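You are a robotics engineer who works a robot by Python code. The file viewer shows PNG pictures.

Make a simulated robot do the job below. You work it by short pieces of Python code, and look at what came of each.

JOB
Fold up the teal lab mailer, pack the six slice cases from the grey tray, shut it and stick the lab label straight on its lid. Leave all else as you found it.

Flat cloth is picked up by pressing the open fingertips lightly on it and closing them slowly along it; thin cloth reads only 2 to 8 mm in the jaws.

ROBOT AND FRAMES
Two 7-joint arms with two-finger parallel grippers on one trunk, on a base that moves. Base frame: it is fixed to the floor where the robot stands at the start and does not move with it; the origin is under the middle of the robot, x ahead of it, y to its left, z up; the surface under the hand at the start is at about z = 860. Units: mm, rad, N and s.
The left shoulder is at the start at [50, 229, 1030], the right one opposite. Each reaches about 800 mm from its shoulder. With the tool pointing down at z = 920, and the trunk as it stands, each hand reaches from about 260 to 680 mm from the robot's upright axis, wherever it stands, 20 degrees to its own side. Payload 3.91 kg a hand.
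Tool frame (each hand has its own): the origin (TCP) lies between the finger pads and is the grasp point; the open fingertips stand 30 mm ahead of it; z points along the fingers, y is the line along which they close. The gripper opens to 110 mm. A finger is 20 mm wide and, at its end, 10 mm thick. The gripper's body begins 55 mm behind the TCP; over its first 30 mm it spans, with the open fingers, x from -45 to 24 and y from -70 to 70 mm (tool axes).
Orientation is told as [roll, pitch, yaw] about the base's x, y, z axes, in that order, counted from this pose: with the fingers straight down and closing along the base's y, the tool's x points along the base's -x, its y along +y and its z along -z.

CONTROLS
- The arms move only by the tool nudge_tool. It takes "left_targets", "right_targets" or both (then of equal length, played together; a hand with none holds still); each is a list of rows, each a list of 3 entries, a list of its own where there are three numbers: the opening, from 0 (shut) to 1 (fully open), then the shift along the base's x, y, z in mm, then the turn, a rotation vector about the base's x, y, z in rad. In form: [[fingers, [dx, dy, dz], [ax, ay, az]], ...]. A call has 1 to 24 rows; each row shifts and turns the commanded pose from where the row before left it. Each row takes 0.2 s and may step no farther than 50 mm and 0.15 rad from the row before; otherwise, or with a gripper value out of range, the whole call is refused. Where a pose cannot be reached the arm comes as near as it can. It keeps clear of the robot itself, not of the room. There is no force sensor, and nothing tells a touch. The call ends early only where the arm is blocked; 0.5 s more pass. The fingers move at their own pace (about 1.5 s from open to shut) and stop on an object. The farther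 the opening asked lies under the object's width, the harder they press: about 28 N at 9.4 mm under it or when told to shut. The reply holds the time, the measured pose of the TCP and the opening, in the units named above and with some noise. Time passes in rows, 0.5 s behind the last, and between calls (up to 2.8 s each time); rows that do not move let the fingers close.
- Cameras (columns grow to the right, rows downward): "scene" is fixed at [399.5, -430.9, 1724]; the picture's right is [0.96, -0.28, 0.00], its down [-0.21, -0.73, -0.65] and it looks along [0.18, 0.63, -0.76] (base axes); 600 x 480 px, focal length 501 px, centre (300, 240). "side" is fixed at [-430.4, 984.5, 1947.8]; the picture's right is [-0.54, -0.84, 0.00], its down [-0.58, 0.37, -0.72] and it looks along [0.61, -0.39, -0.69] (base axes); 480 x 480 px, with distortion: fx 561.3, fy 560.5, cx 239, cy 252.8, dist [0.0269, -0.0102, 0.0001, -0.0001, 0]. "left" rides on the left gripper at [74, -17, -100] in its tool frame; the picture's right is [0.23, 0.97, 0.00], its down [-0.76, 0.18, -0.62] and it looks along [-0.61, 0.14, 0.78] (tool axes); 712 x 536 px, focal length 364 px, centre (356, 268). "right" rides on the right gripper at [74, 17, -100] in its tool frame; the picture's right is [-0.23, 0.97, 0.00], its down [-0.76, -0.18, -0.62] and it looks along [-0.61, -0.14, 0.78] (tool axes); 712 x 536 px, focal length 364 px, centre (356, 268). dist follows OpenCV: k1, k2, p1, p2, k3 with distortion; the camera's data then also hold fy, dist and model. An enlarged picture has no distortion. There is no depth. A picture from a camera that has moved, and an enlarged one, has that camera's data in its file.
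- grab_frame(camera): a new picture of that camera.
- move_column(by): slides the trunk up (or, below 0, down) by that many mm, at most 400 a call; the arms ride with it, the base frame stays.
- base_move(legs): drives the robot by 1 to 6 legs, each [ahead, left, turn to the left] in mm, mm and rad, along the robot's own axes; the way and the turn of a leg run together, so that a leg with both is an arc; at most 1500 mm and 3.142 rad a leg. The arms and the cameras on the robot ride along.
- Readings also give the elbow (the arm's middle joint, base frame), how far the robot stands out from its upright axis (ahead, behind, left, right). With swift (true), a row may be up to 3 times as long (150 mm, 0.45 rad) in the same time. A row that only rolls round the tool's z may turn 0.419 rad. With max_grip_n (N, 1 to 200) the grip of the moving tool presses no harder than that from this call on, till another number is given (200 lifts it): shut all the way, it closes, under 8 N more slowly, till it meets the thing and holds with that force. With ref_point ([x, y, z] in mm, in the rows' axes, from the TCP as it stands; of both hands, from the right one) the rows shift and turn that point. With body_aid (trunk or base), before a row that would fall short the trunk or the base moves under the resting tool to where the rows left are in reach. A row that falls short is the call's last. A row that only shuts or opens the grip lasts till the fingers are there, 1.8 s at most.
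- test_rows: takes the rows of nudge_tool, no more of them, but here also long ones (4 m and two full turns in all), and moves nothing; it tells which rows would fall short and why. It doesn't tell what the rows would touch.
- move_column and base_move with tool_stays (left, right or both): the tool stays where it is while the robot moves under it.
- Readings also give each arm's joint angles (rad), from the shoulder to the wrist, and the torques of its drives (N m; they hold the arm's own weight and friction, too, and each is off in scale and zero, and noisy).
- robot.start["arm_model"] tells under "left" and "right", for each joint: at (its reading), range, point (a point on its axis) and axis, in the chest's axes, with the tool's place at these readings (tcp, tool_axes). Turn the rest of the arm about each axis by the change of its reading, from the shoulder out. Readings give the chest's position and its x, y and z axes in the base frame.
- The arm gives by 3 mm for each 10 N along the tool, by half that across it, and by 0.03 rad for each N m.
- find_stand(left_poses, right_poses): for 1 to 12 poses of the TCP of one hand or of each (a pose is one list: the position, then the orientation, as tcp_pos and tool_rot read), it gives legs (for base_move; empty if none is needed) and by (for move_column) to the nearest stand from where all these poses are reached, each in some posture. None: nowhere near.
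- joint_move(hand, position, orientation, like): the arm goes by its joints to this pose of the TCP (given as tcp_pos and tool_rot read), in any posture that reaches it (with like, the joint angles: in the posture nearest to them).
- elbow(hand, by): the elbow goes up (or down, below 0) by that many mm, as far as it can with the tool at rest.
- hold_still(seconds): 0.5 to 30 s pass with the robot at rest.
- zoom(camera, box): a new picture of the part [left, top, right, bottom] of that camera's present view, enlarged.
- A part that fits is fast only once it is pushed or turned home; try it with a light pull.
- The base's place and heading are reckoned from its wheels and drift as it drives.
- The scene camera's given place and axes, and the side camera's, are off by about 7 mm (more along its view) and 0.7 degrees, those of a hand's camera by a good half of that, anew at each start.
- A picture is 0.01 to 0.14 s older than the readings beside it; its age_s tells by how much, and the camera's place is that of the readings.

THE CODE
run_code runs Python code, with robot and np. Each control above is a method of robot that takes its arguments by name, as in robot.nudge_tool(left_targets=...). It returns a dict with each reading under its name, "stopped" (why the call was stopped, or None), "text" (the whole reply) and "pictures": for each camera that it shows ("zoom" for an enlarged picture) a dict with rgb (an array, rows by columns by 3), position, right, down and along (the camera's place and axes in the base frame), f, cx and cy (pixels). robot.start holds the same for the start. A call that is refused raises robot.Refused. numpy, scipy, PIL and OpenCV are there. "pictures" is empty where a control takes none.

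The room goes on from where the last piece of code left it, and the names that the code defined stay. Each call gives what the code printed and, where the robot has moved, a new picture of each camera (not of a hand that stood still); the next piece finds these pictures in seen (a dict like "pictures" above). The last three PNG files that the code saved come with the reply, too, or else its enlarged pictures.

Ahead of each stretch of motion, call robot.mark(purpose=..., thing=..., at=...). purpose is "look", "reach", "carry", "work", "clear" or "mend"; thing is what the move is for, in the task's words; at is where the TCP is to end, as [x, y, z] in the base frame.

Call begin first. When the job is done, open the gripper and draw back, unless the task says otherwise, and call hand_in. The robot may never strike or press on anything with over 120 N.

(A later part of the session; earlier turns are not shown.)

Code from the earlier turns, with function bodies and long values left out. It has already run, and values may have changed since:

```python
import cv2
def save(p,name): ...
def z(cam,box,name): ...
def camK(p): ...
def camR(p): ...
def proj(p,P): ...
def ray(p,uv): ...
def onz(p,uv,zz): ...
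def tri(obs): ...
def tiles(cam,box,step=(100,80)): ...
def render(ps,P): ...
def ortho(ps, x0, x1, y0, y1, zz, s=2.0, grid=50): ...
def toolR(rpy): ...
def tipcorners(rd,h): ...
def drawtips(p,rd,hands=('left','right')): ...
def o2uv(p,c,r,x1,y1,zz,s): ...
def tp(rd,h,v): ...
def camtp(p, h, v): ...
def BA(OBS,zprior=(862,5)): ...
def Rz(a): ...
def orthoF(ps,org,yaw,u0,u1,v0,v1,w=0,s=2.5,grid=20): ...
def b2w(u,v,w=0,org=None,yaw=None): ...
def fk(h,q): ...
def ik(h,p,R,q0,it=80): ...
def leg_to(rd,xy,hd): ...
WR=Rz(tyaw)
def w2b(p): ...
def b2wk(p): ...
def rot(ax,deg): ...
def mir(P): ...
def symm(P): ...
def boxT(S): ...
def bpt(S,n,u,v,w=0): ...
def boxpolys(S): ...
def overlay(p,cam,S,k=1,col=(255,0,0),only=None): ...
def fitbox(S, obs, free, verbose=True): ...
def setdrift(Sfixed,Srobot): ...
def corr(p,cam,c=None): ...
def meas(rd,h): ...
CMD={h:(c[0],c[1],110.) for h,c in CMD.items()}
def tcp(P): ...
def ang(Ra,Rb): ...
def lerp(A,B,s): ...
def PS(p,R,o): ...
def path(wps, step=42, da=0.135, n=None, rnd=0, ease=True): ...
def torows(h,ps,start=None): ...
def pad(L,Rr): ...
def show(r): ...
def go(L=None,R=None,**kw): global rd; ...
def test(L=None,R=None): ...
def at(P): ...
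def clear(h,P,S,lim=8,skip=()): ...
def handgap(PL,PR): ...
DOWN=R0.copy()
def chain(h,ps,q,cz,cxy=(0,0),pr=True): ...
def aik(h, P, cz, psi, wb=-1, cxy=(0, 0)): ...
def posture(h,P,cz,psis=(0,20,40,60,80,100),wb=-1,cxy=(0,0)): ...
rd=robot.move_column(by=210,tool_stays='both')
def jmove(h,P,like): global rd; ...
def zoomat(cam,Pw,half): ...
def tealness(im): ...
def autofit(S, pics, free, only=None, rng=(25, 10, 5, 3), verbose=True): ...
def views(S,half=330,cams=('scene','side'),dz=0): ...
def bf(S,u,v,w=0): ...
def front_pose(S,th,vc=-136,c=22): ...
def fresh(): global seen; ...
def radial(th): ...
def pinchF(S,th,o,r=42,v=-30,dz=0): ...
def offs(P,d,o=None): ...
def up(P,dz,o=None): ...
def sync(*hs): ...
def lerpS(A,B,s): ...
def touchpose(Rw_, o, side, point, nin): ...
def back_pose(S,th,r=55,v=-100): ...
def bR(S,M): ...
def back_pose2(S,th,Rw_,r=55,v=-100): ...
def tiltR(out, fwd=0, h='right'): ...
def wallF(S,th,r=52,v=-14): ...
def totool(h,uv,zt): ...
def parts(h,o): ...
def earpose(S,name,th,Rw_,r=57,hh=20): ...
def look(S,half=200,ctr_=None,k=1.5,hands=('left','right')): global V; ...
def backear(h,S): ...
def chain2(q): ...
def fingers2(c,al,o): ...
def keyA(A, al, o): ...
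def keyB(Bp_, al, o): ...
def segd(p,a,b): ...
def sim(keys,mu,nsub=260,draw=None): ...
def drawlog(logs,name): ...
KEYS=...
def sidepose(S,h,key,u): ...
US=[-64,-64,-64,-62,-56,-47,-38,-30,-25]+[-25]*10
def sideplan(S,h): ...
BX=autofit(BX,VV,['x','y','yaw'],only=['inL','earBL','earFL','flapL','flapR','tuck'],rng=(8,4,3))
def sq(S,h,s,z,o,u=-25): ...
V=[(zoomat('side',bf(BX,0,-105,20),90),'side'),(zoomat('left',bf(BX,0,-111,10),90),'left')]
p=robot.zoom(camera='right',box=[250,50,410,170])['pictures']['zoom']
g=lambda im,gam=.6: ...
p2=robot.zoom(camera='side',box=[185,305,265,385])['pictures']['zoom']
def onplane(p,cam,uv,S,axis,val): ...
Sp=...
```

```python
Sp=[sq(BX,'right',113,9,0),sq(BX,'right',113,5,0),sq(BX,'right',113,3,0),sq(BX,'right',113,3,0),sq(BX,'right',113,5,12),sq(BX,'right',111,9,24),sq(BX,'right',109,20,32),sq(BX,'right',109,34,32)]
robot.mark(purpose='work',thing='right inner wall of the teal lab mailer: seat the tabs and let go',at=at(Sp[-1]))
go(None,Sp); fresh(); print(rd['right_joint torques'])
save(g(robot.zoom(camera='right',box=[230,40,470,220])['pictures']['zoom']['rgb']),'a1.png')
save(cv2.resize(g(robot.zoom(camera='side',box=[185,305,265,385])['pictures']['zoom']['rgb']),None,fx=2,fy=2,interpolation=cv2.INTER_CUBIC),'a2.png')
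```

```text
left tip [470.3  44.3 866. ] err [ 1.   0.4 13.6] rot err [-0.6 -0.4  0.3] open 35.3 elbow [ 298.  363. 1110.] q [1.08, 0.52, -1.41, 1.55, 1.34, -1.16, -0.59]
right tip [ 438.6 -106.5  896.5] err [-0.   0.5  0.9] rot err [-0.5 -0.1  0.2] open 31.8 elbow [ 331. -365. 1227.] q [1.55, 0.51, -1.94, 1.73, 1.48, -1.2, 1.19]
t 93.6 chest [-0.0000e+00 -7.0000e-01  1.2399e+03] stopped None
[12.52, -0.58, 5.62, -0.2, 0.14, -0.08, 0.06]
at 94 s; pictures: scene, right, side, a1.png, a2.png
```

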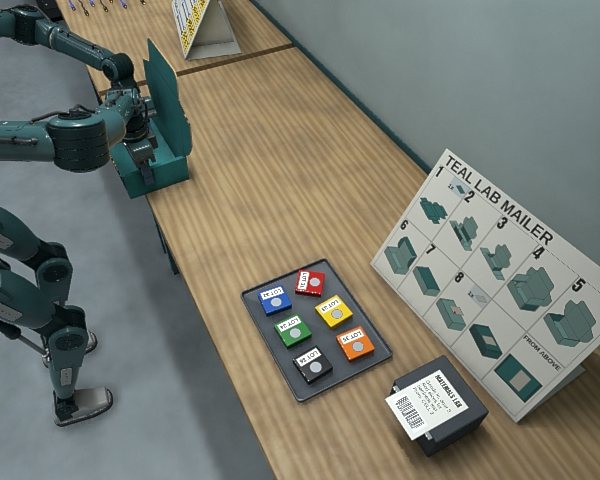

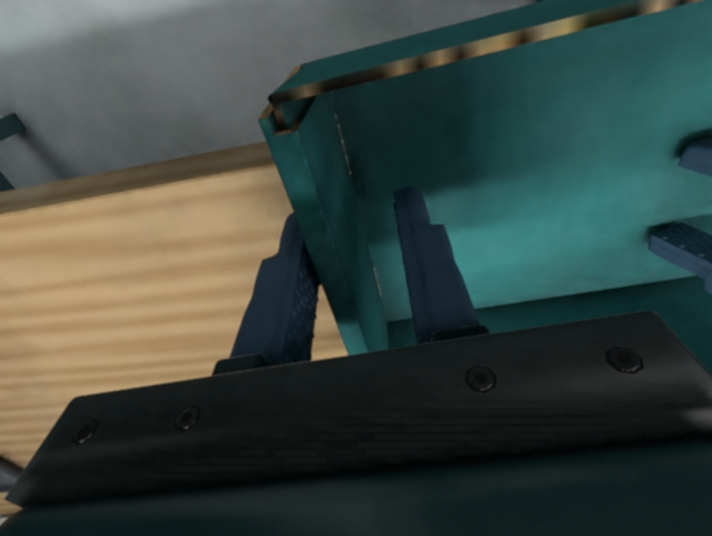

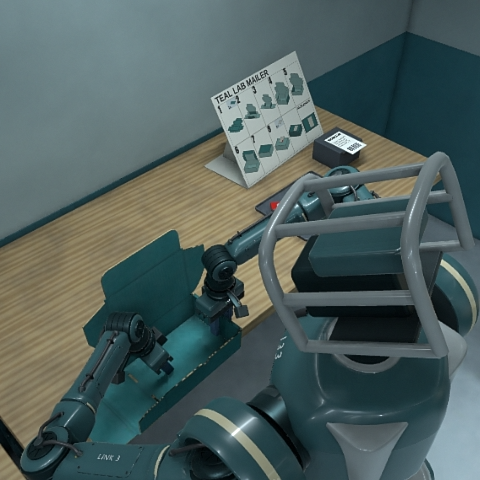

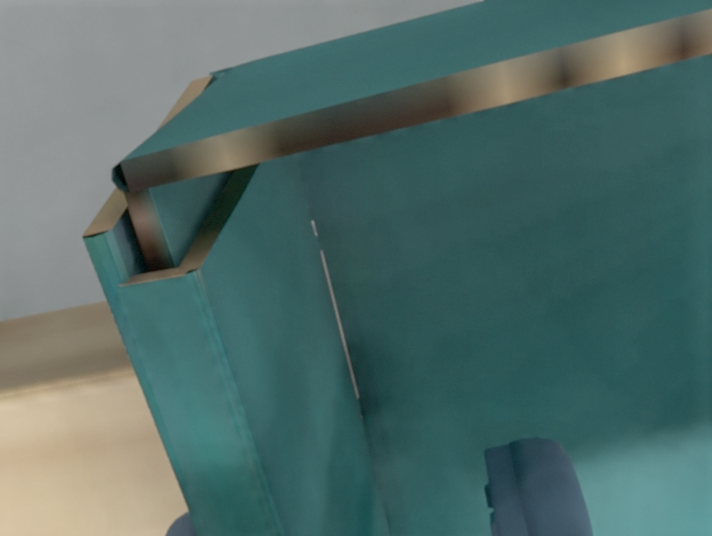

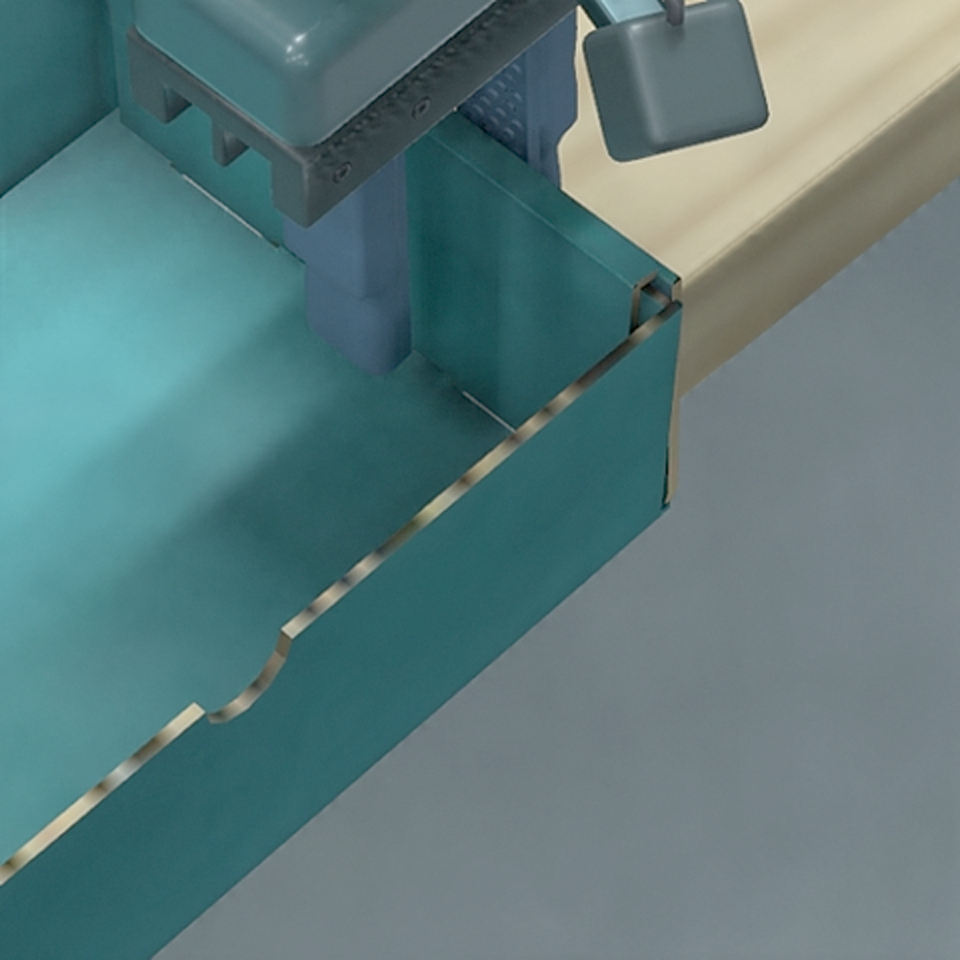

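```python
print('tab at',onplane(seen['right'],'right',(343,146),BX,2,0.3))
sync('right'); BX.update(outR=90,brR=90,inR=88,earFR=90,earBR=90)
VV=views(BX,300); BX=autofit(BX,VV,['x','y','yaw'],only=['inL','earBL','earFL','flapL','flapR','tuck'],rng=(8,4,3))
RP=bR(BX,DOWN); pinP=PS(bf(BX,3,-45,-12),RP,72)
c=CMD['right']
Rp=path([c,PS(bf(BX,-22,-109,94),RP,34),PS(bf(BX,3,-45,94),RP,72),up(pinP,30)],rnd=20,step=24)+[up(pinP,16),up(pinP,7),pinP]
ths=[0,16,34,52,70,88,105,121,135,145,150,150,134,112,90,68]
lean=[12,11,10,8,6,5,4,3,2,2,2,2,3,5,7,9]
Ep=[earpose(BX,'earFL',t,bR(BX,tiltR(33,l,'left'))) for t,l in zip(ths,lean)]
E0=PS(Ep[0][0]+[-16,0,2],Ep[0][1],0); c=CMD['left']
Lp=path([c,up(c,22),PS(bf(BX,-15,130,70),lerp(c,E0,.35)[1],20),PS(bf(BX,-70,185,98),lerp(c,E0,.7)[1],0),PS(bf(BX,-108,185,75),lerp(c,E0,.9)[1],0),E0],rnd=[0,30,20,20])
Lp,Rp=pad(Lp,Rp)
for a,b in zip(Lp,Rp): print(a[0].round(),clear('left',a,BX),b[0].round(),clear('right',b,BX,skip=['base']),handgap(a,b))
for t,P in zip(ths,Ep): print(t,P[0].round(),clear('left',P,{**BX,'earFL':t}),handgap(P,pinP))
test(Lp,Rp)
```

```text
tab at [ -44.2 -111.7    0.3]
{'x': 454.95, 'y': 2.67, 'yaw': 2.95} n 78 med 0.32
[469.  44. 873.] {'base:tip+': 6.8, 'base:tip-': 7.0, 'lid:body': 5.9} [ 439. -107.  908.] {'outR:tip-': 7.4, 'outR:fing-': 7.3, 'brR:tip-': 7.4, 'brR:fing-': 7.3} (81.3, 'bump', 'body')
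[461.  64. 887.] {} [ 439. -107.  932.] {} (104.2, 'bump', 'body')
[453.  84. 901.] {} [ 441. -100.  954.] {} (120.7, 'bump', 'body')
[445. 104. 914.] {} [448. -79. 957.] {} (118.7, 'bump', 'body')
[436. 123. 927.] {} [456. -56. 957.] {} (114.7, 'body', 'body')
[424. 138. 936.] {} [460. -42. 940.] {} (117.2, 'body', 'body')
[412. 151. 943.] {} [460. -42. 917.] {} (131.2, 'body', 'motor')
[398. 163. 950.] {} [460. -42. 893.] {} (140.7, 'tip-', 'body')
[385. 175. 956.] {} [460. -42. 881.] {} (155.3, 'tip-', 'body')
[371. 182. 956.] {} [460. -42. 867.] {'table:tip+': 6.3, 'table:tip-': 6.3} (167.1, 'tip-', 'body')
[356. 183. 949.] {} [460. -42. 858.] {'table:tip+': -2.7, 'table:tip-': -2.7} (174.3, 'tip-', 'body')
[342. 181. 936.] {} [460. -42. 851.] {'table:tip+': -9.7, 'table:tip-': -9.7} (179.0, 'tip-', 'body')
[339. 174. 904.] {} [460. -42. 851.] {'table:tip+': -9.7, 'table:tip-': -9.7} (176.8, 'tip-', 'body')
[340. 170. 884.] {} [460. -42. 851.] {'table:tip+': -9.7, 'table:tip-': -9.7} (175.5, 'body', 'wrist')
0 [356. 170. 882.] {'earFL:tip+': 3.2, 'earFL:fing+': 6.0, 'earFL:tip-': 2.9, 'earFL:fing-': 5.5} (170.4, 'body', 'motor')
16 [371. 172. 883.] {'earFL:tip+': 5.5, 'earFL:tip-': 3.3, 'earFL:fing-': 7.2} (167.1, 'tip-', 'body')
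34 [389. 170. 884.] {'earFL:tip+': 7.6, 'earFL:tip-': 3.5} (159.9, 'tip-', 'body')
52 [405. 162. 885.] {'earFL:tip-': 2.9} (148.6, 'tip-', 'fing+')
70 [419. 148. 886.] {'earFL:tip-': 2.7} (132.1, 'tip-', 'fing+')
88 [428. 129. 886.] {'earFL:tip-': 2.3} (112.5, 'tip-', 'fing+')
105 [430. 114. 887.] {'earFL:tip-': 2.4} (97.7, 'tip-', 'fing+')
121 [429.  99. 886.] {'earFL:tip-': 3.1} (82.9, 'tip-', 'fing+')
135 [424.  87. 886.] {'earFL:tip+': 7.9, 'earFL:tip-': 3.0, 'earFL:fing-': 8.0} (70.6, 'tip-', 'fing+')
145 [419.  78. 886.] {'earFL:tip+': 7.1, 'earFL:tip-': 3.2, 'earFL:fing-': 7.0} (63.4, 'tip-', 'fing+')
150 [415.  74. 885.] {'earFL:tip+': 6.7, 'earFL:tip-': 2.9, 'earFL:fing-': 6.6} (60.6, 'tip-', 'fing+')
150 [415.  74. 885.] {'earFL:tip+': 6.7, 'earFL:tip-': 2.9, 'earFL:fing-': 6.6} (60.6, 'tip-', 'fing+')
134 [425.  87. 886.] {'earFL:tip-': 2.9, 'earFL:fing-': 7.7} (71.6, 'tip-', 'fing+')
112 [430. 108. 887.] {'earFL:tip-': 2.7} (91.5, 'tip-', 'fing+')
90 [428. 127. 886.] {'earFL:tip-': 2.3} (111.1, 'tip-', 'fing+')
68 [418. 149. 886.] {'earFL:tip-': 3.2} (134.1, 'tip-', 'fing+')
14 rows: every row is in reach
at 94 s; pictures: scene, side, 281_zoom.png, 282_zoom.png
```

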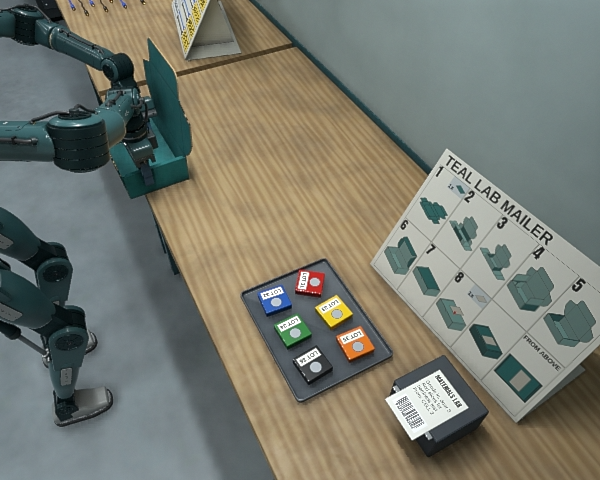

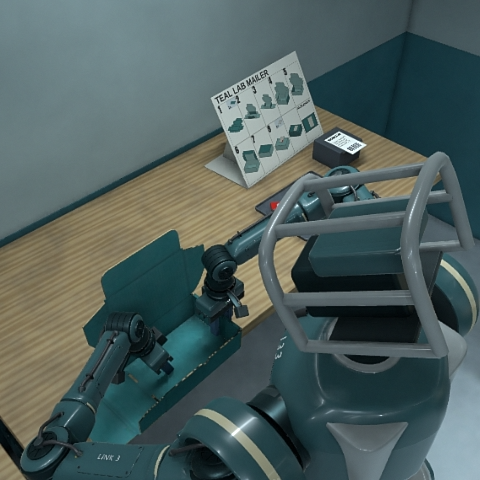

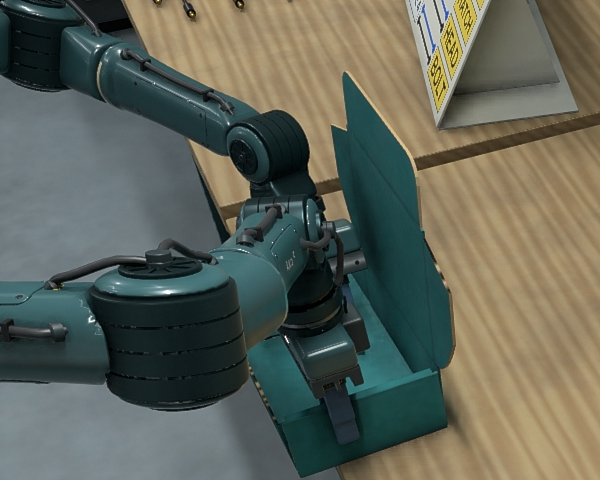

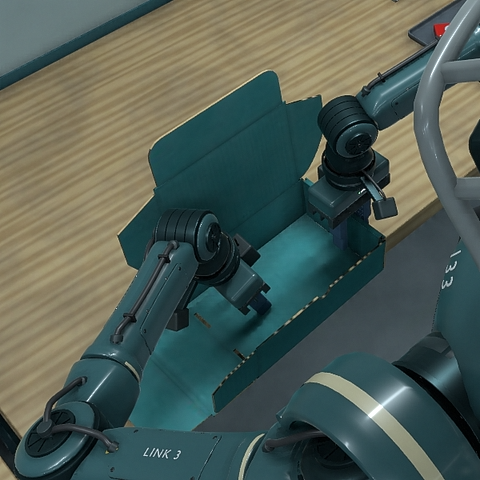

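```python
robot.mark(purpose='reach',thing='floor and front left ear of the teal lab mailer',at=at(Lp[-1]))
go(Lp,Rp); fresh(); print(rd['right_joint torques'])
BX.update(x=457.5)
VV=views(BX,300); BX=autofit(BX,VV+[(seen['left'],'left')],['x','y','yaw'],only=['inL','outL','base'],rng=(8,4,3))
BX=autofit(BX,VV,['back','lid'],only=['earBL','flapL','flapR','tuck'],rng=(8,4,3))
look(BX,220,(0,40,60))
```

```text
left tip [337.7 171.9 882.8] err [-2.5  2.1 -1.4] rot err [ 0.1 -0.1  0.4] open 0.0 elbow [ 123.  519. 1160.] q [0.67, 1.27, -1.3, 2.24, 1.1, -0.68, 1.08]
right tip [460.  -42.6 863.8] err [-0.2 -0.5 12.8] rot err [-0.1 -0.1 -0.4] open 71.8 elbow [ 350. -297. 1206.] q [1.46, 0.27, -1.95, 1.47, 1.5, -1.16, 1.18]
t 97.3 chest [-1.1000e+00 -5.0000e-01  1.2427e+03] stopped None
[4.9, -0.64, -0.07, -1.02, -0.28, 1.14, -0.02]
{'x': 453.85, 'y': 3.27, 'yaw': 1.92} n 32 med 0.16
{'back': 87.17, 'lid': -3.55} n 97 med 0.87
at 97 s; pictures: scene, right, left, side, a1.png, a2.png
```

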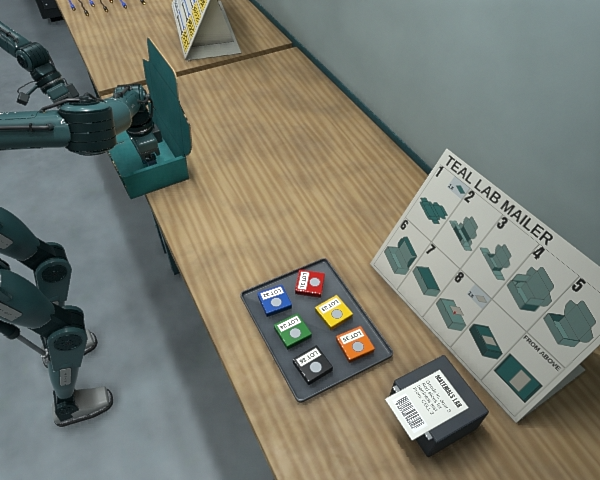

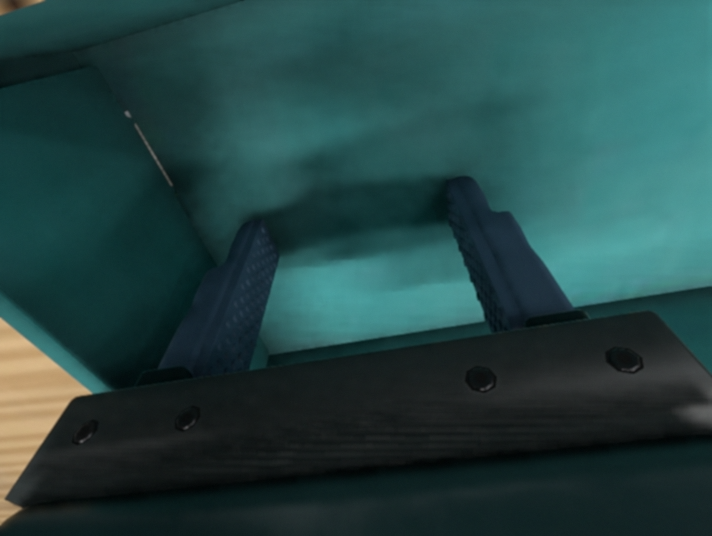

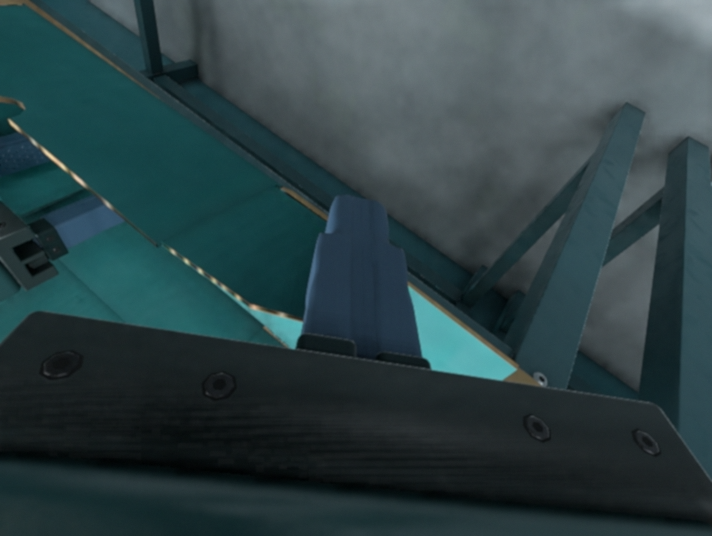

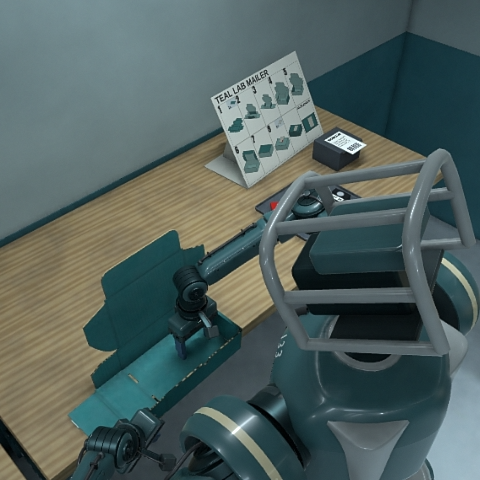

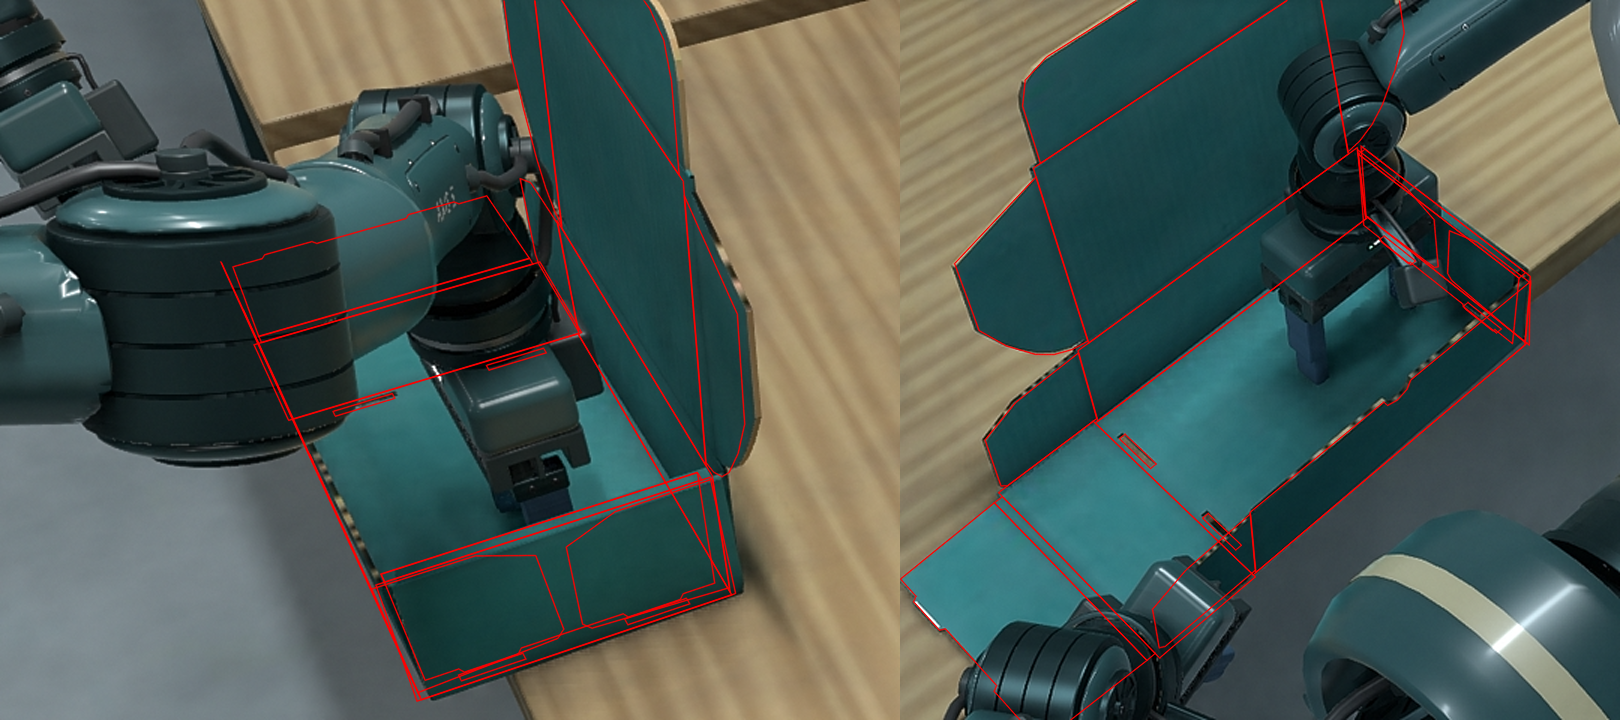

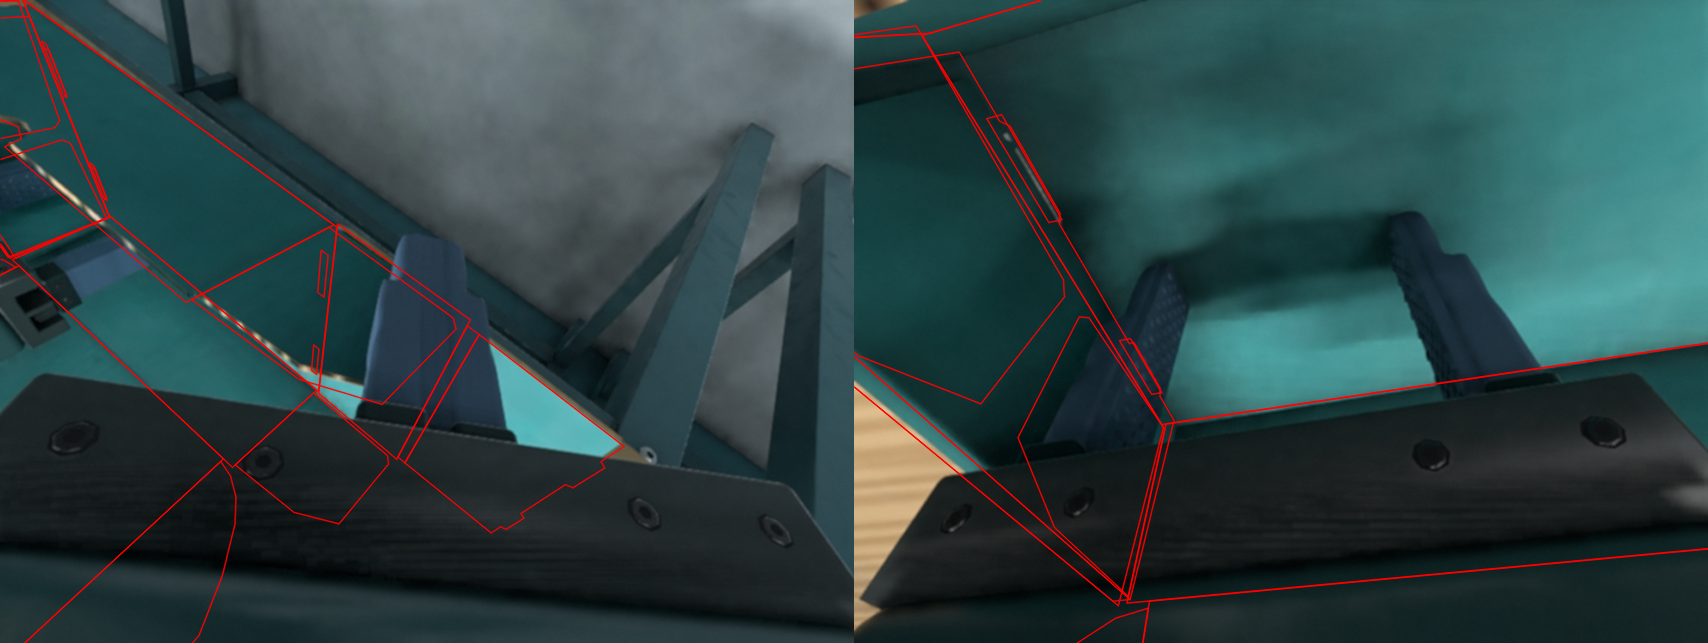

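```python
BX.update(x=456.2,y=3.2,yaw=2.8,back=86.5,lid=-2.5); sync('left')
Ep=[earpose(BX,'earFL',t,bR(BX,tiltR(33,l,'left'))) for t,l in zip(ths,lean)]
robot.mark(purpose='work',thing='front left ear of the teal lab mailer: fold it in',at=at(Ep[-1]))
go(Ep); BX['earFL']=92
Ap,Ep=backear('left',BX); r=test(Ap+Ep)
if 'every row' in r['text']:
    robot.mark(purpose='work',thing='back left ear of the teal lab mailer: fold it in',at=at(Ep[-1]))
    go(Ap+Ep); BX['earBL']=92
fresh(); look(BX,170,(0,110,50))
```

```text
left tip [420.5 149.2 885.1] err [ 0.8 -0.5 -0.8] rot err [ 0.1  0.1 -0.3] open 0.0 elbow [ 187.  486. 1128.] q [0.84, 1.03, -1.26, 1.95, 1.37, -0.86, 0.87]
right tip [460.1 -42.6 863.8] err [-0.1 -0.5 12.8] rot err [-0.1 -0.1 -0.3] open 71.8 elbow [ 352. -295. 1204.] q [1.47, 0.27, -1.95, 1.48, 1.51, -1.16, 1.19]
t 101.6 chest [-2.0000e+00 -4.0000e-01  1.2406e+03] stopped None
[{}, {}, {}, {}, {}, {}, {}, {}]
0 [538. 178. 882.] {'earBL:tip+': 1.0, 'earBL:fing+': 0.0, 'earBL:tip-': 0.7, 'earBL:fing-': -1.5} (165.5, 'tip-', 'body')
16 [523. 180. 883.] {'earBL:tip+': 5.3, 'earBL:fing+': 6.6, 'earBL:tip-': 3.0, 'earBL:fing-': 2.4} (163.4, 'tip-', 'body')
34 [507. 176. 884.] {'earBL:tip+': 7.0, 'earBL:tip-': 3.0, 'earBL:fing-': 4.8} (157.8, 'tip-', 'body')
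52 [491. 167. 885.] {'earBL:tip-': 2.8, 'earBL:fing-': 6.7} (147.5, 'tip-', 'fing+')
70 [478. 152. 886.] {'earBL:tip-': 3.0} (131.8, 'tip-', 'fing+')
88 [472. 133. 886.] {'earBL:tip-': 2.0} (112.6, 'tip-', 'fing+')
105 [471. 116. 886.] {'earBL:tip-': 2.1} (95.2, 'body', 'body')
121 [474. 102. 886.] {'earBL:tip-': 2.9} (78.1, 'body', 'body')
135 [480.  90. 886.] {'earBL:tip-': 2.3} (64.4, 'body', 'motor')
145 [486.  82. 886.] {'earBL:tip+': 7.1, 'earBL:tip-': 3.2} (54.6, 'body', 'motor')
150 [489.  79. 885.] {'earBL:tip+': 6.5, 'earBL:tip-': 3.1} (50.9, 'body', 'motor')
150 [489.  79. 885.] {'earBL:tip+': 6.5, 'earBL:tip-': 3.1} (50.9, 'body', 'motor')
134 [479.  91. 886.] {'earBL:tip-': 2.4} (65.6, 'body', 'motor')
112 [472. 110. 886.] {'earBL:tip-': 2.3} (87.5, 'body', 'motor')
90 [471. 130. 886.] {'earBL:tip-': 2.1} (109.7, 'body', 'body')
68 [479. 153. 886.] {'earBL:tip-': 2.9, 'earBL:fing-': 7.9} (133.7, 'tip-', 'fing+')
24 rows: every row is in reach
left tip [480.8 152.2 888.3] err [ 1.3 -1.2  2.5] rot err [-0.1 -0.3 -0.1] open 0.0 elbow [ 231.  452. 1123.] q [0.97, 0.87, -1.27, 1.64, 1.58, -0.99, 0.66]
right tip [461.4 -41.9 862.8] err [ 1.1  0.2 11.8] rot err [ 0.1 -0.1 -0.5] open 71.7 elbow [ 354. -295. 1203.] q [1.47, 0.27, -1.95, 1.47, 1.51, -1.16, 1.19]
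t 106.9 chest [-1.8000e+00 -5.0000e-01  1.2411e+03] stopped None
at 107 s; pictures: scene, left, side, a1.png, a2.png
```

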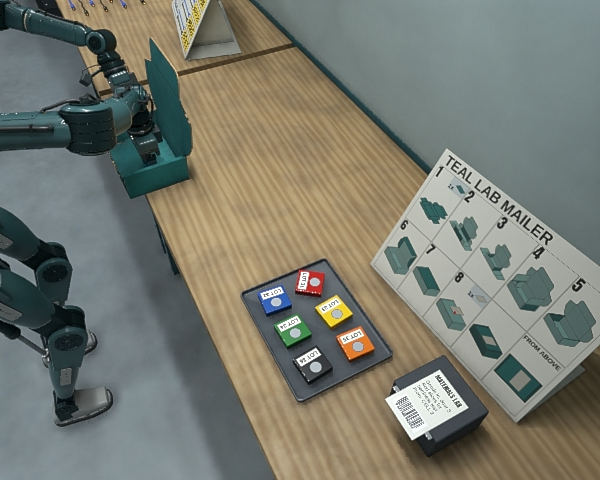

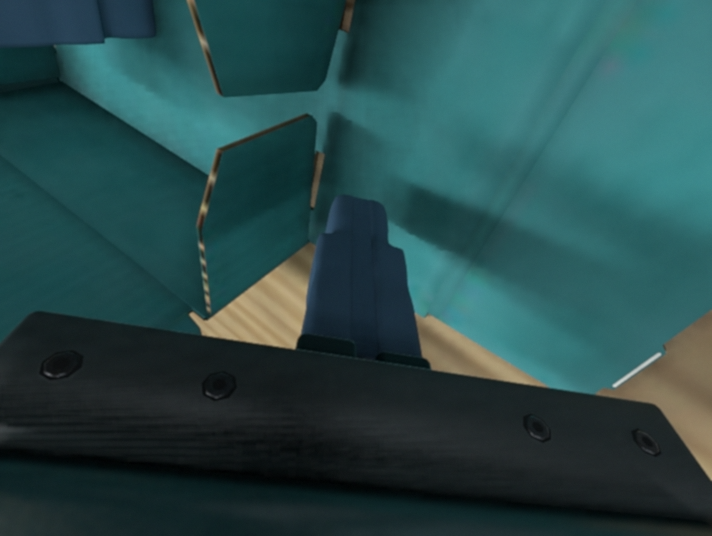

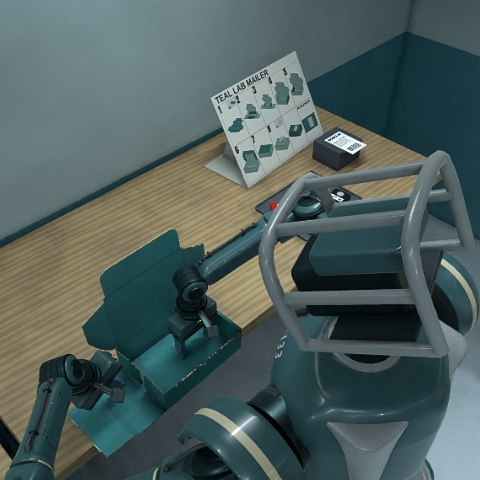

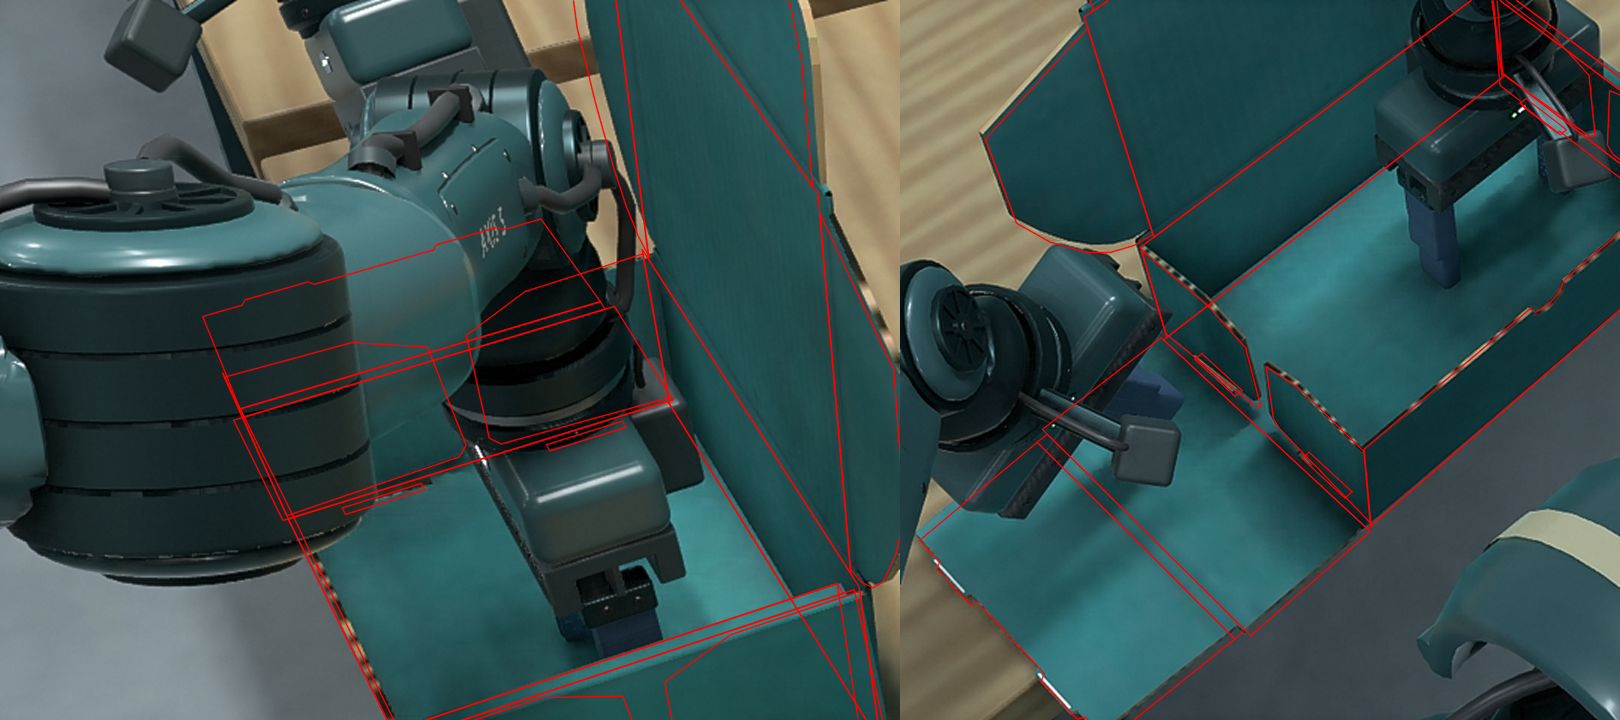

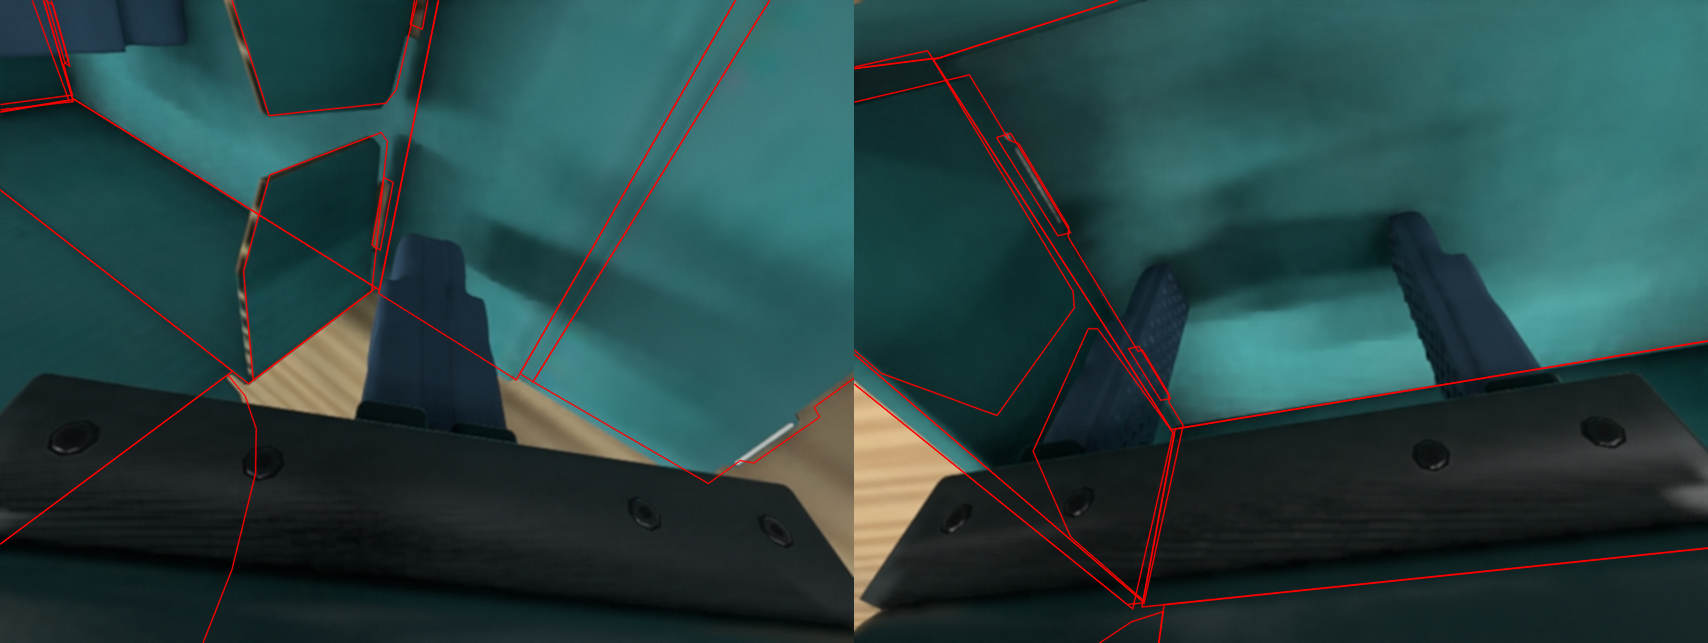

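```python
BX.update(x=457.2,y=2.8,yaw=2.7); sync('left')
US[:5]=[-61,-61,-61,-59,-54]
def sideplan(S,h):
    sg=-1 if h=='right' else 1
    K=[sidepose(S,h,k,u) for k,u in zip(KEYS,US)]
    Ap=path([CMD[h],PS(bf(S,US[0],sg*296,26),K[0][1],0),PS(bf(S,US[0],sg*284,-20),K[0][1],0),K[0]],rnd=[22,8],step=32)
    return Ap,K
Ap,K=sideplan(BX,'left'); print([clear('left',P,BX) for P in Ap+K[1:3]]); print([handgap(P,pinP)[0] for P in K])
Sp=path([K[0]]+K[1:8],step=17,da=.12)
r=test(Ap+Sp+K[8:])
if 'every row' in r['text']:
    robot.mark(purpose='reach',thing='left side panel of the teal lab mailer',at=at(K[0]))
    go(Ap)
    robot.mark(purpose='work',thing='left side wall of the teal lab mailer: raise it',at=at(Sp[-1]))
    go(Sp); fresh()
    look({**BX,'outL':60,'brL':13,'inL':11},170,(0,130,60))
```

```text
[{}, {}, {}, {}, {}, {}, {}, {}, {'inL:tip-': 1.4, 'inL:fing-': 4.0}, {'inL:tip+': 7.0, 'inL:tip-': -2.0, 'inL:fing-': 7.1}, {'inL:tip+': -2.0, 'inL:tip-': 1.1}]
[250.4, 248.4, 249.5, 238.7, 221.2, 197.6, 171.2, 145.1, 119.1, 87.5, 75.5, 65.8, 58.1, 54.1, 34.6, 35.6, 38.9, 42.6, 44.6]
30 rows: every row is in reach
left tip [385.3 265.5 836.5] err [ 1.6  0.3 -2.6] rot err [0.2 0.2 0. ] open 0.0 elbow [ 144.  511. 1155.] q [0.78, 1.21, -1.31, 1.74, 1.79, -0.9, 0.31]
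right tip [461.5 -41.9 862.8] err [ 1.3  0.2 11.8] rot err [ 0.  -0.1 -0.5] open 71.7 elbow [ 355. -295. 1197.] q [1.48, 0.28, -1.94, 1.48, 1.51, -1.16, 1.19]
t 109.2 chest [-1.0000e+00 -4.0000e-01  1.2379e+03] stopped None
left tip [420.7 177.7 929.6] err [ 1.7  0.8 -0.6] rot err [ 0.2  0.  -0.5] open 45.0 elbow [ 163.  501. 1143.] q [0.79, 1.12, -1.18, 1.72, 2.2, -0.92, 0.14]
right tip [462.  -41.9 862.8] err [ 1.7  0.3 11.8] rot err [ 0.2 -0.2 -0.8] open 71.6 elbow [ 351. -296. 1203.] q [1.47, 0.27, -1.95, 1.47, 1.5, -1.16, 1.19]
t 111.7 chest [-6.0000e-01 -1.2000e+00  1.2415e+03] stopped None
at 112 s; pictures: scene, left, side, a1.png, a2.png
```

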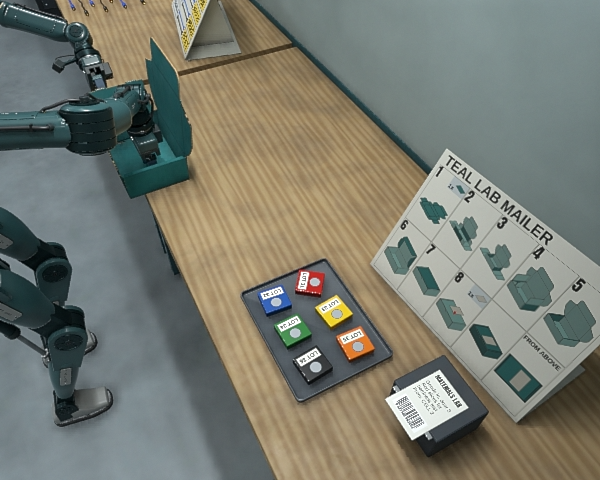

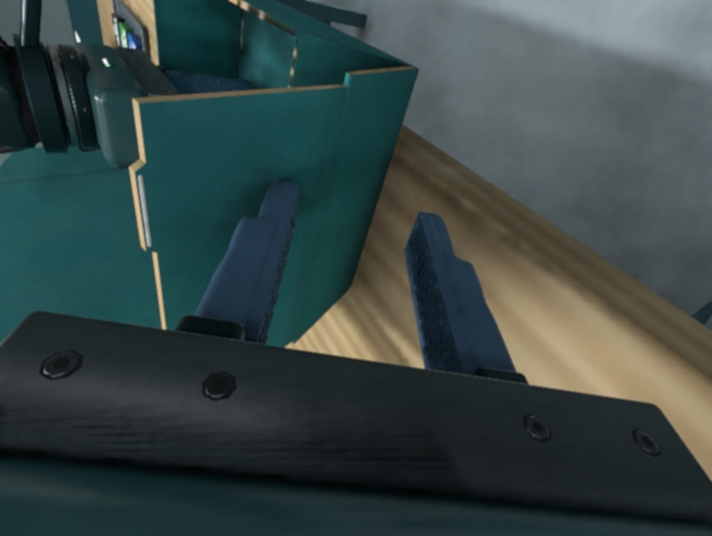

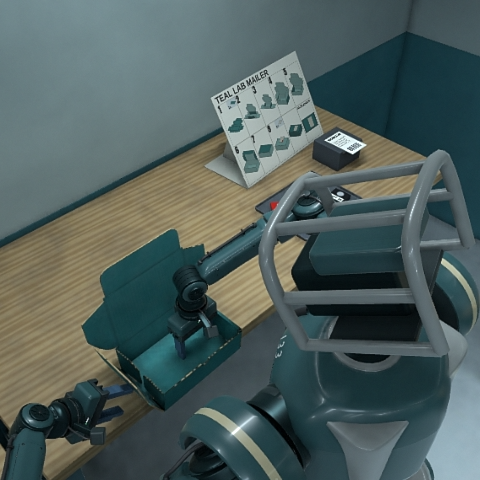

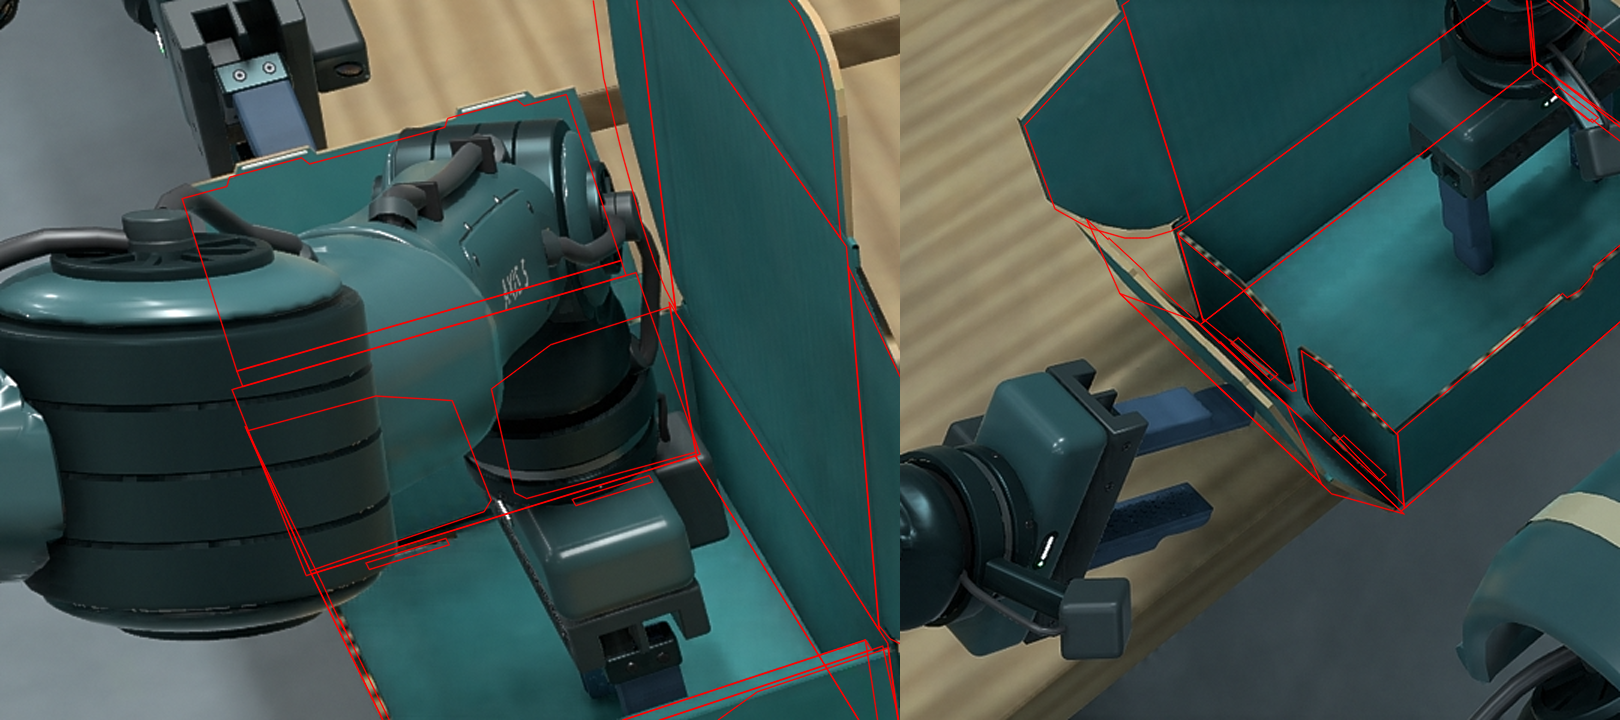

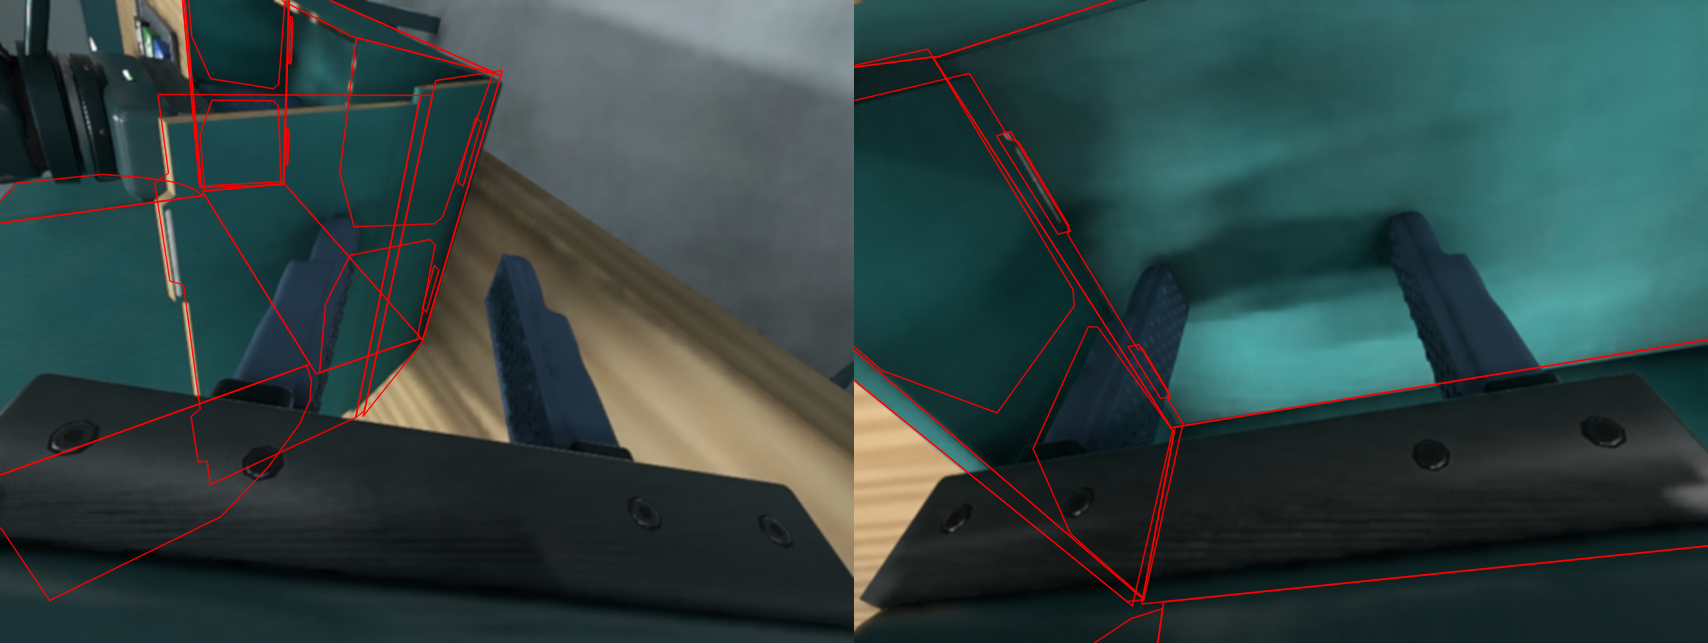

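```python
BX.update(x=457.6,y=2.8,yaw=2.4); sync('left')
K=[sidepose(BX,'left',k,u) for k,u in zip(KEYS,US)]
s_=lambda *a:sq(BX,'left',*a)
Sp=path([CMD['left']]+K[8:12],step=15,da=.12,ease=False)
Sp+=path([Sp[-1]]+K[12:15]+[s_(102,34,34),s_(103,20,32),s_(103.5,6,32)],step=10,da=.11,ease=False)
r=test(Sp)
if 'every row' in r['text']:
    robot.mark(purpose='work',thing='left side wall of the teal lab mailer: stand it up and roll it over',at=at(Sp[-1]))
    go(Sp); print(rd['left_joint torques'])
    Sq=[s_(105,5.5,28),s_(108,6,22),s_(110,7.5,14),s_(112,9.5,6),s_(113.3,11.5,0),s_(113.5,13,0),s_(113.5,13,0)]
    robot.mark(purpose='work',thing='left inner wall of the teal lab mailer: press its tabs into the slots',at=at(Sq[-1]))
    go(Sq); fresh()
    save(g(robot.zoom(camera='left',box=[242,40,482,220])['pictures']['zoom']['rgb']),'a1.png')
```

```text
18 rows: every row is in reach
left tip [428.1 105.3 868.4] err [-0.2  0.2  0.8] rot err [ 0.  -0.3  0.5] open 31.8 elbow [ 311.  375. 1154.] q [1.26, 0.55, -1.66, 1.73, 1.26, -1.37, 1.28]
right tip [462.  -41.8 862.8] err [ 1.8  0.4 11.8] rot err [ 0.2 -0.2 -0.7] open 71.7 elbow [ 351. -296. 1203.] q [1.47, 0.27, -1.95, 1.47, 1.51, -1.16, 1.19]
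t 115.6 chest [  -0.    -2.  1241.5] stopped None
[14.36, -1.47, 3.38, 1.61, 0.05, 0.77, 0.07]
left tip [427.6 116.1 870.2] err [-0.3  0.9 -4.4] rot err [ 0.2 -0.5  0.3] open 8.8 elbow [ 309.  383. 1157.] q [1.26, 0.58, -1.66, 1.76, 1.25, -1.37, 1.27]
right tip [461.8 -41.8 862.8] err [ 1.5  0.3 11.8] rot err [ 0.  -0.1 -0.4] open 71.7 elbow [ 351. -296. 1203.] q [1.47, 0.27, -1.95, 1.48, 1.51, -1.16, 1.19]
t 117.3 chest [ 4.0000e-01 -1.7000e+00  1.2415e+03] stopped None
at 117 s; pictures: scene, left, side, a1.png
```

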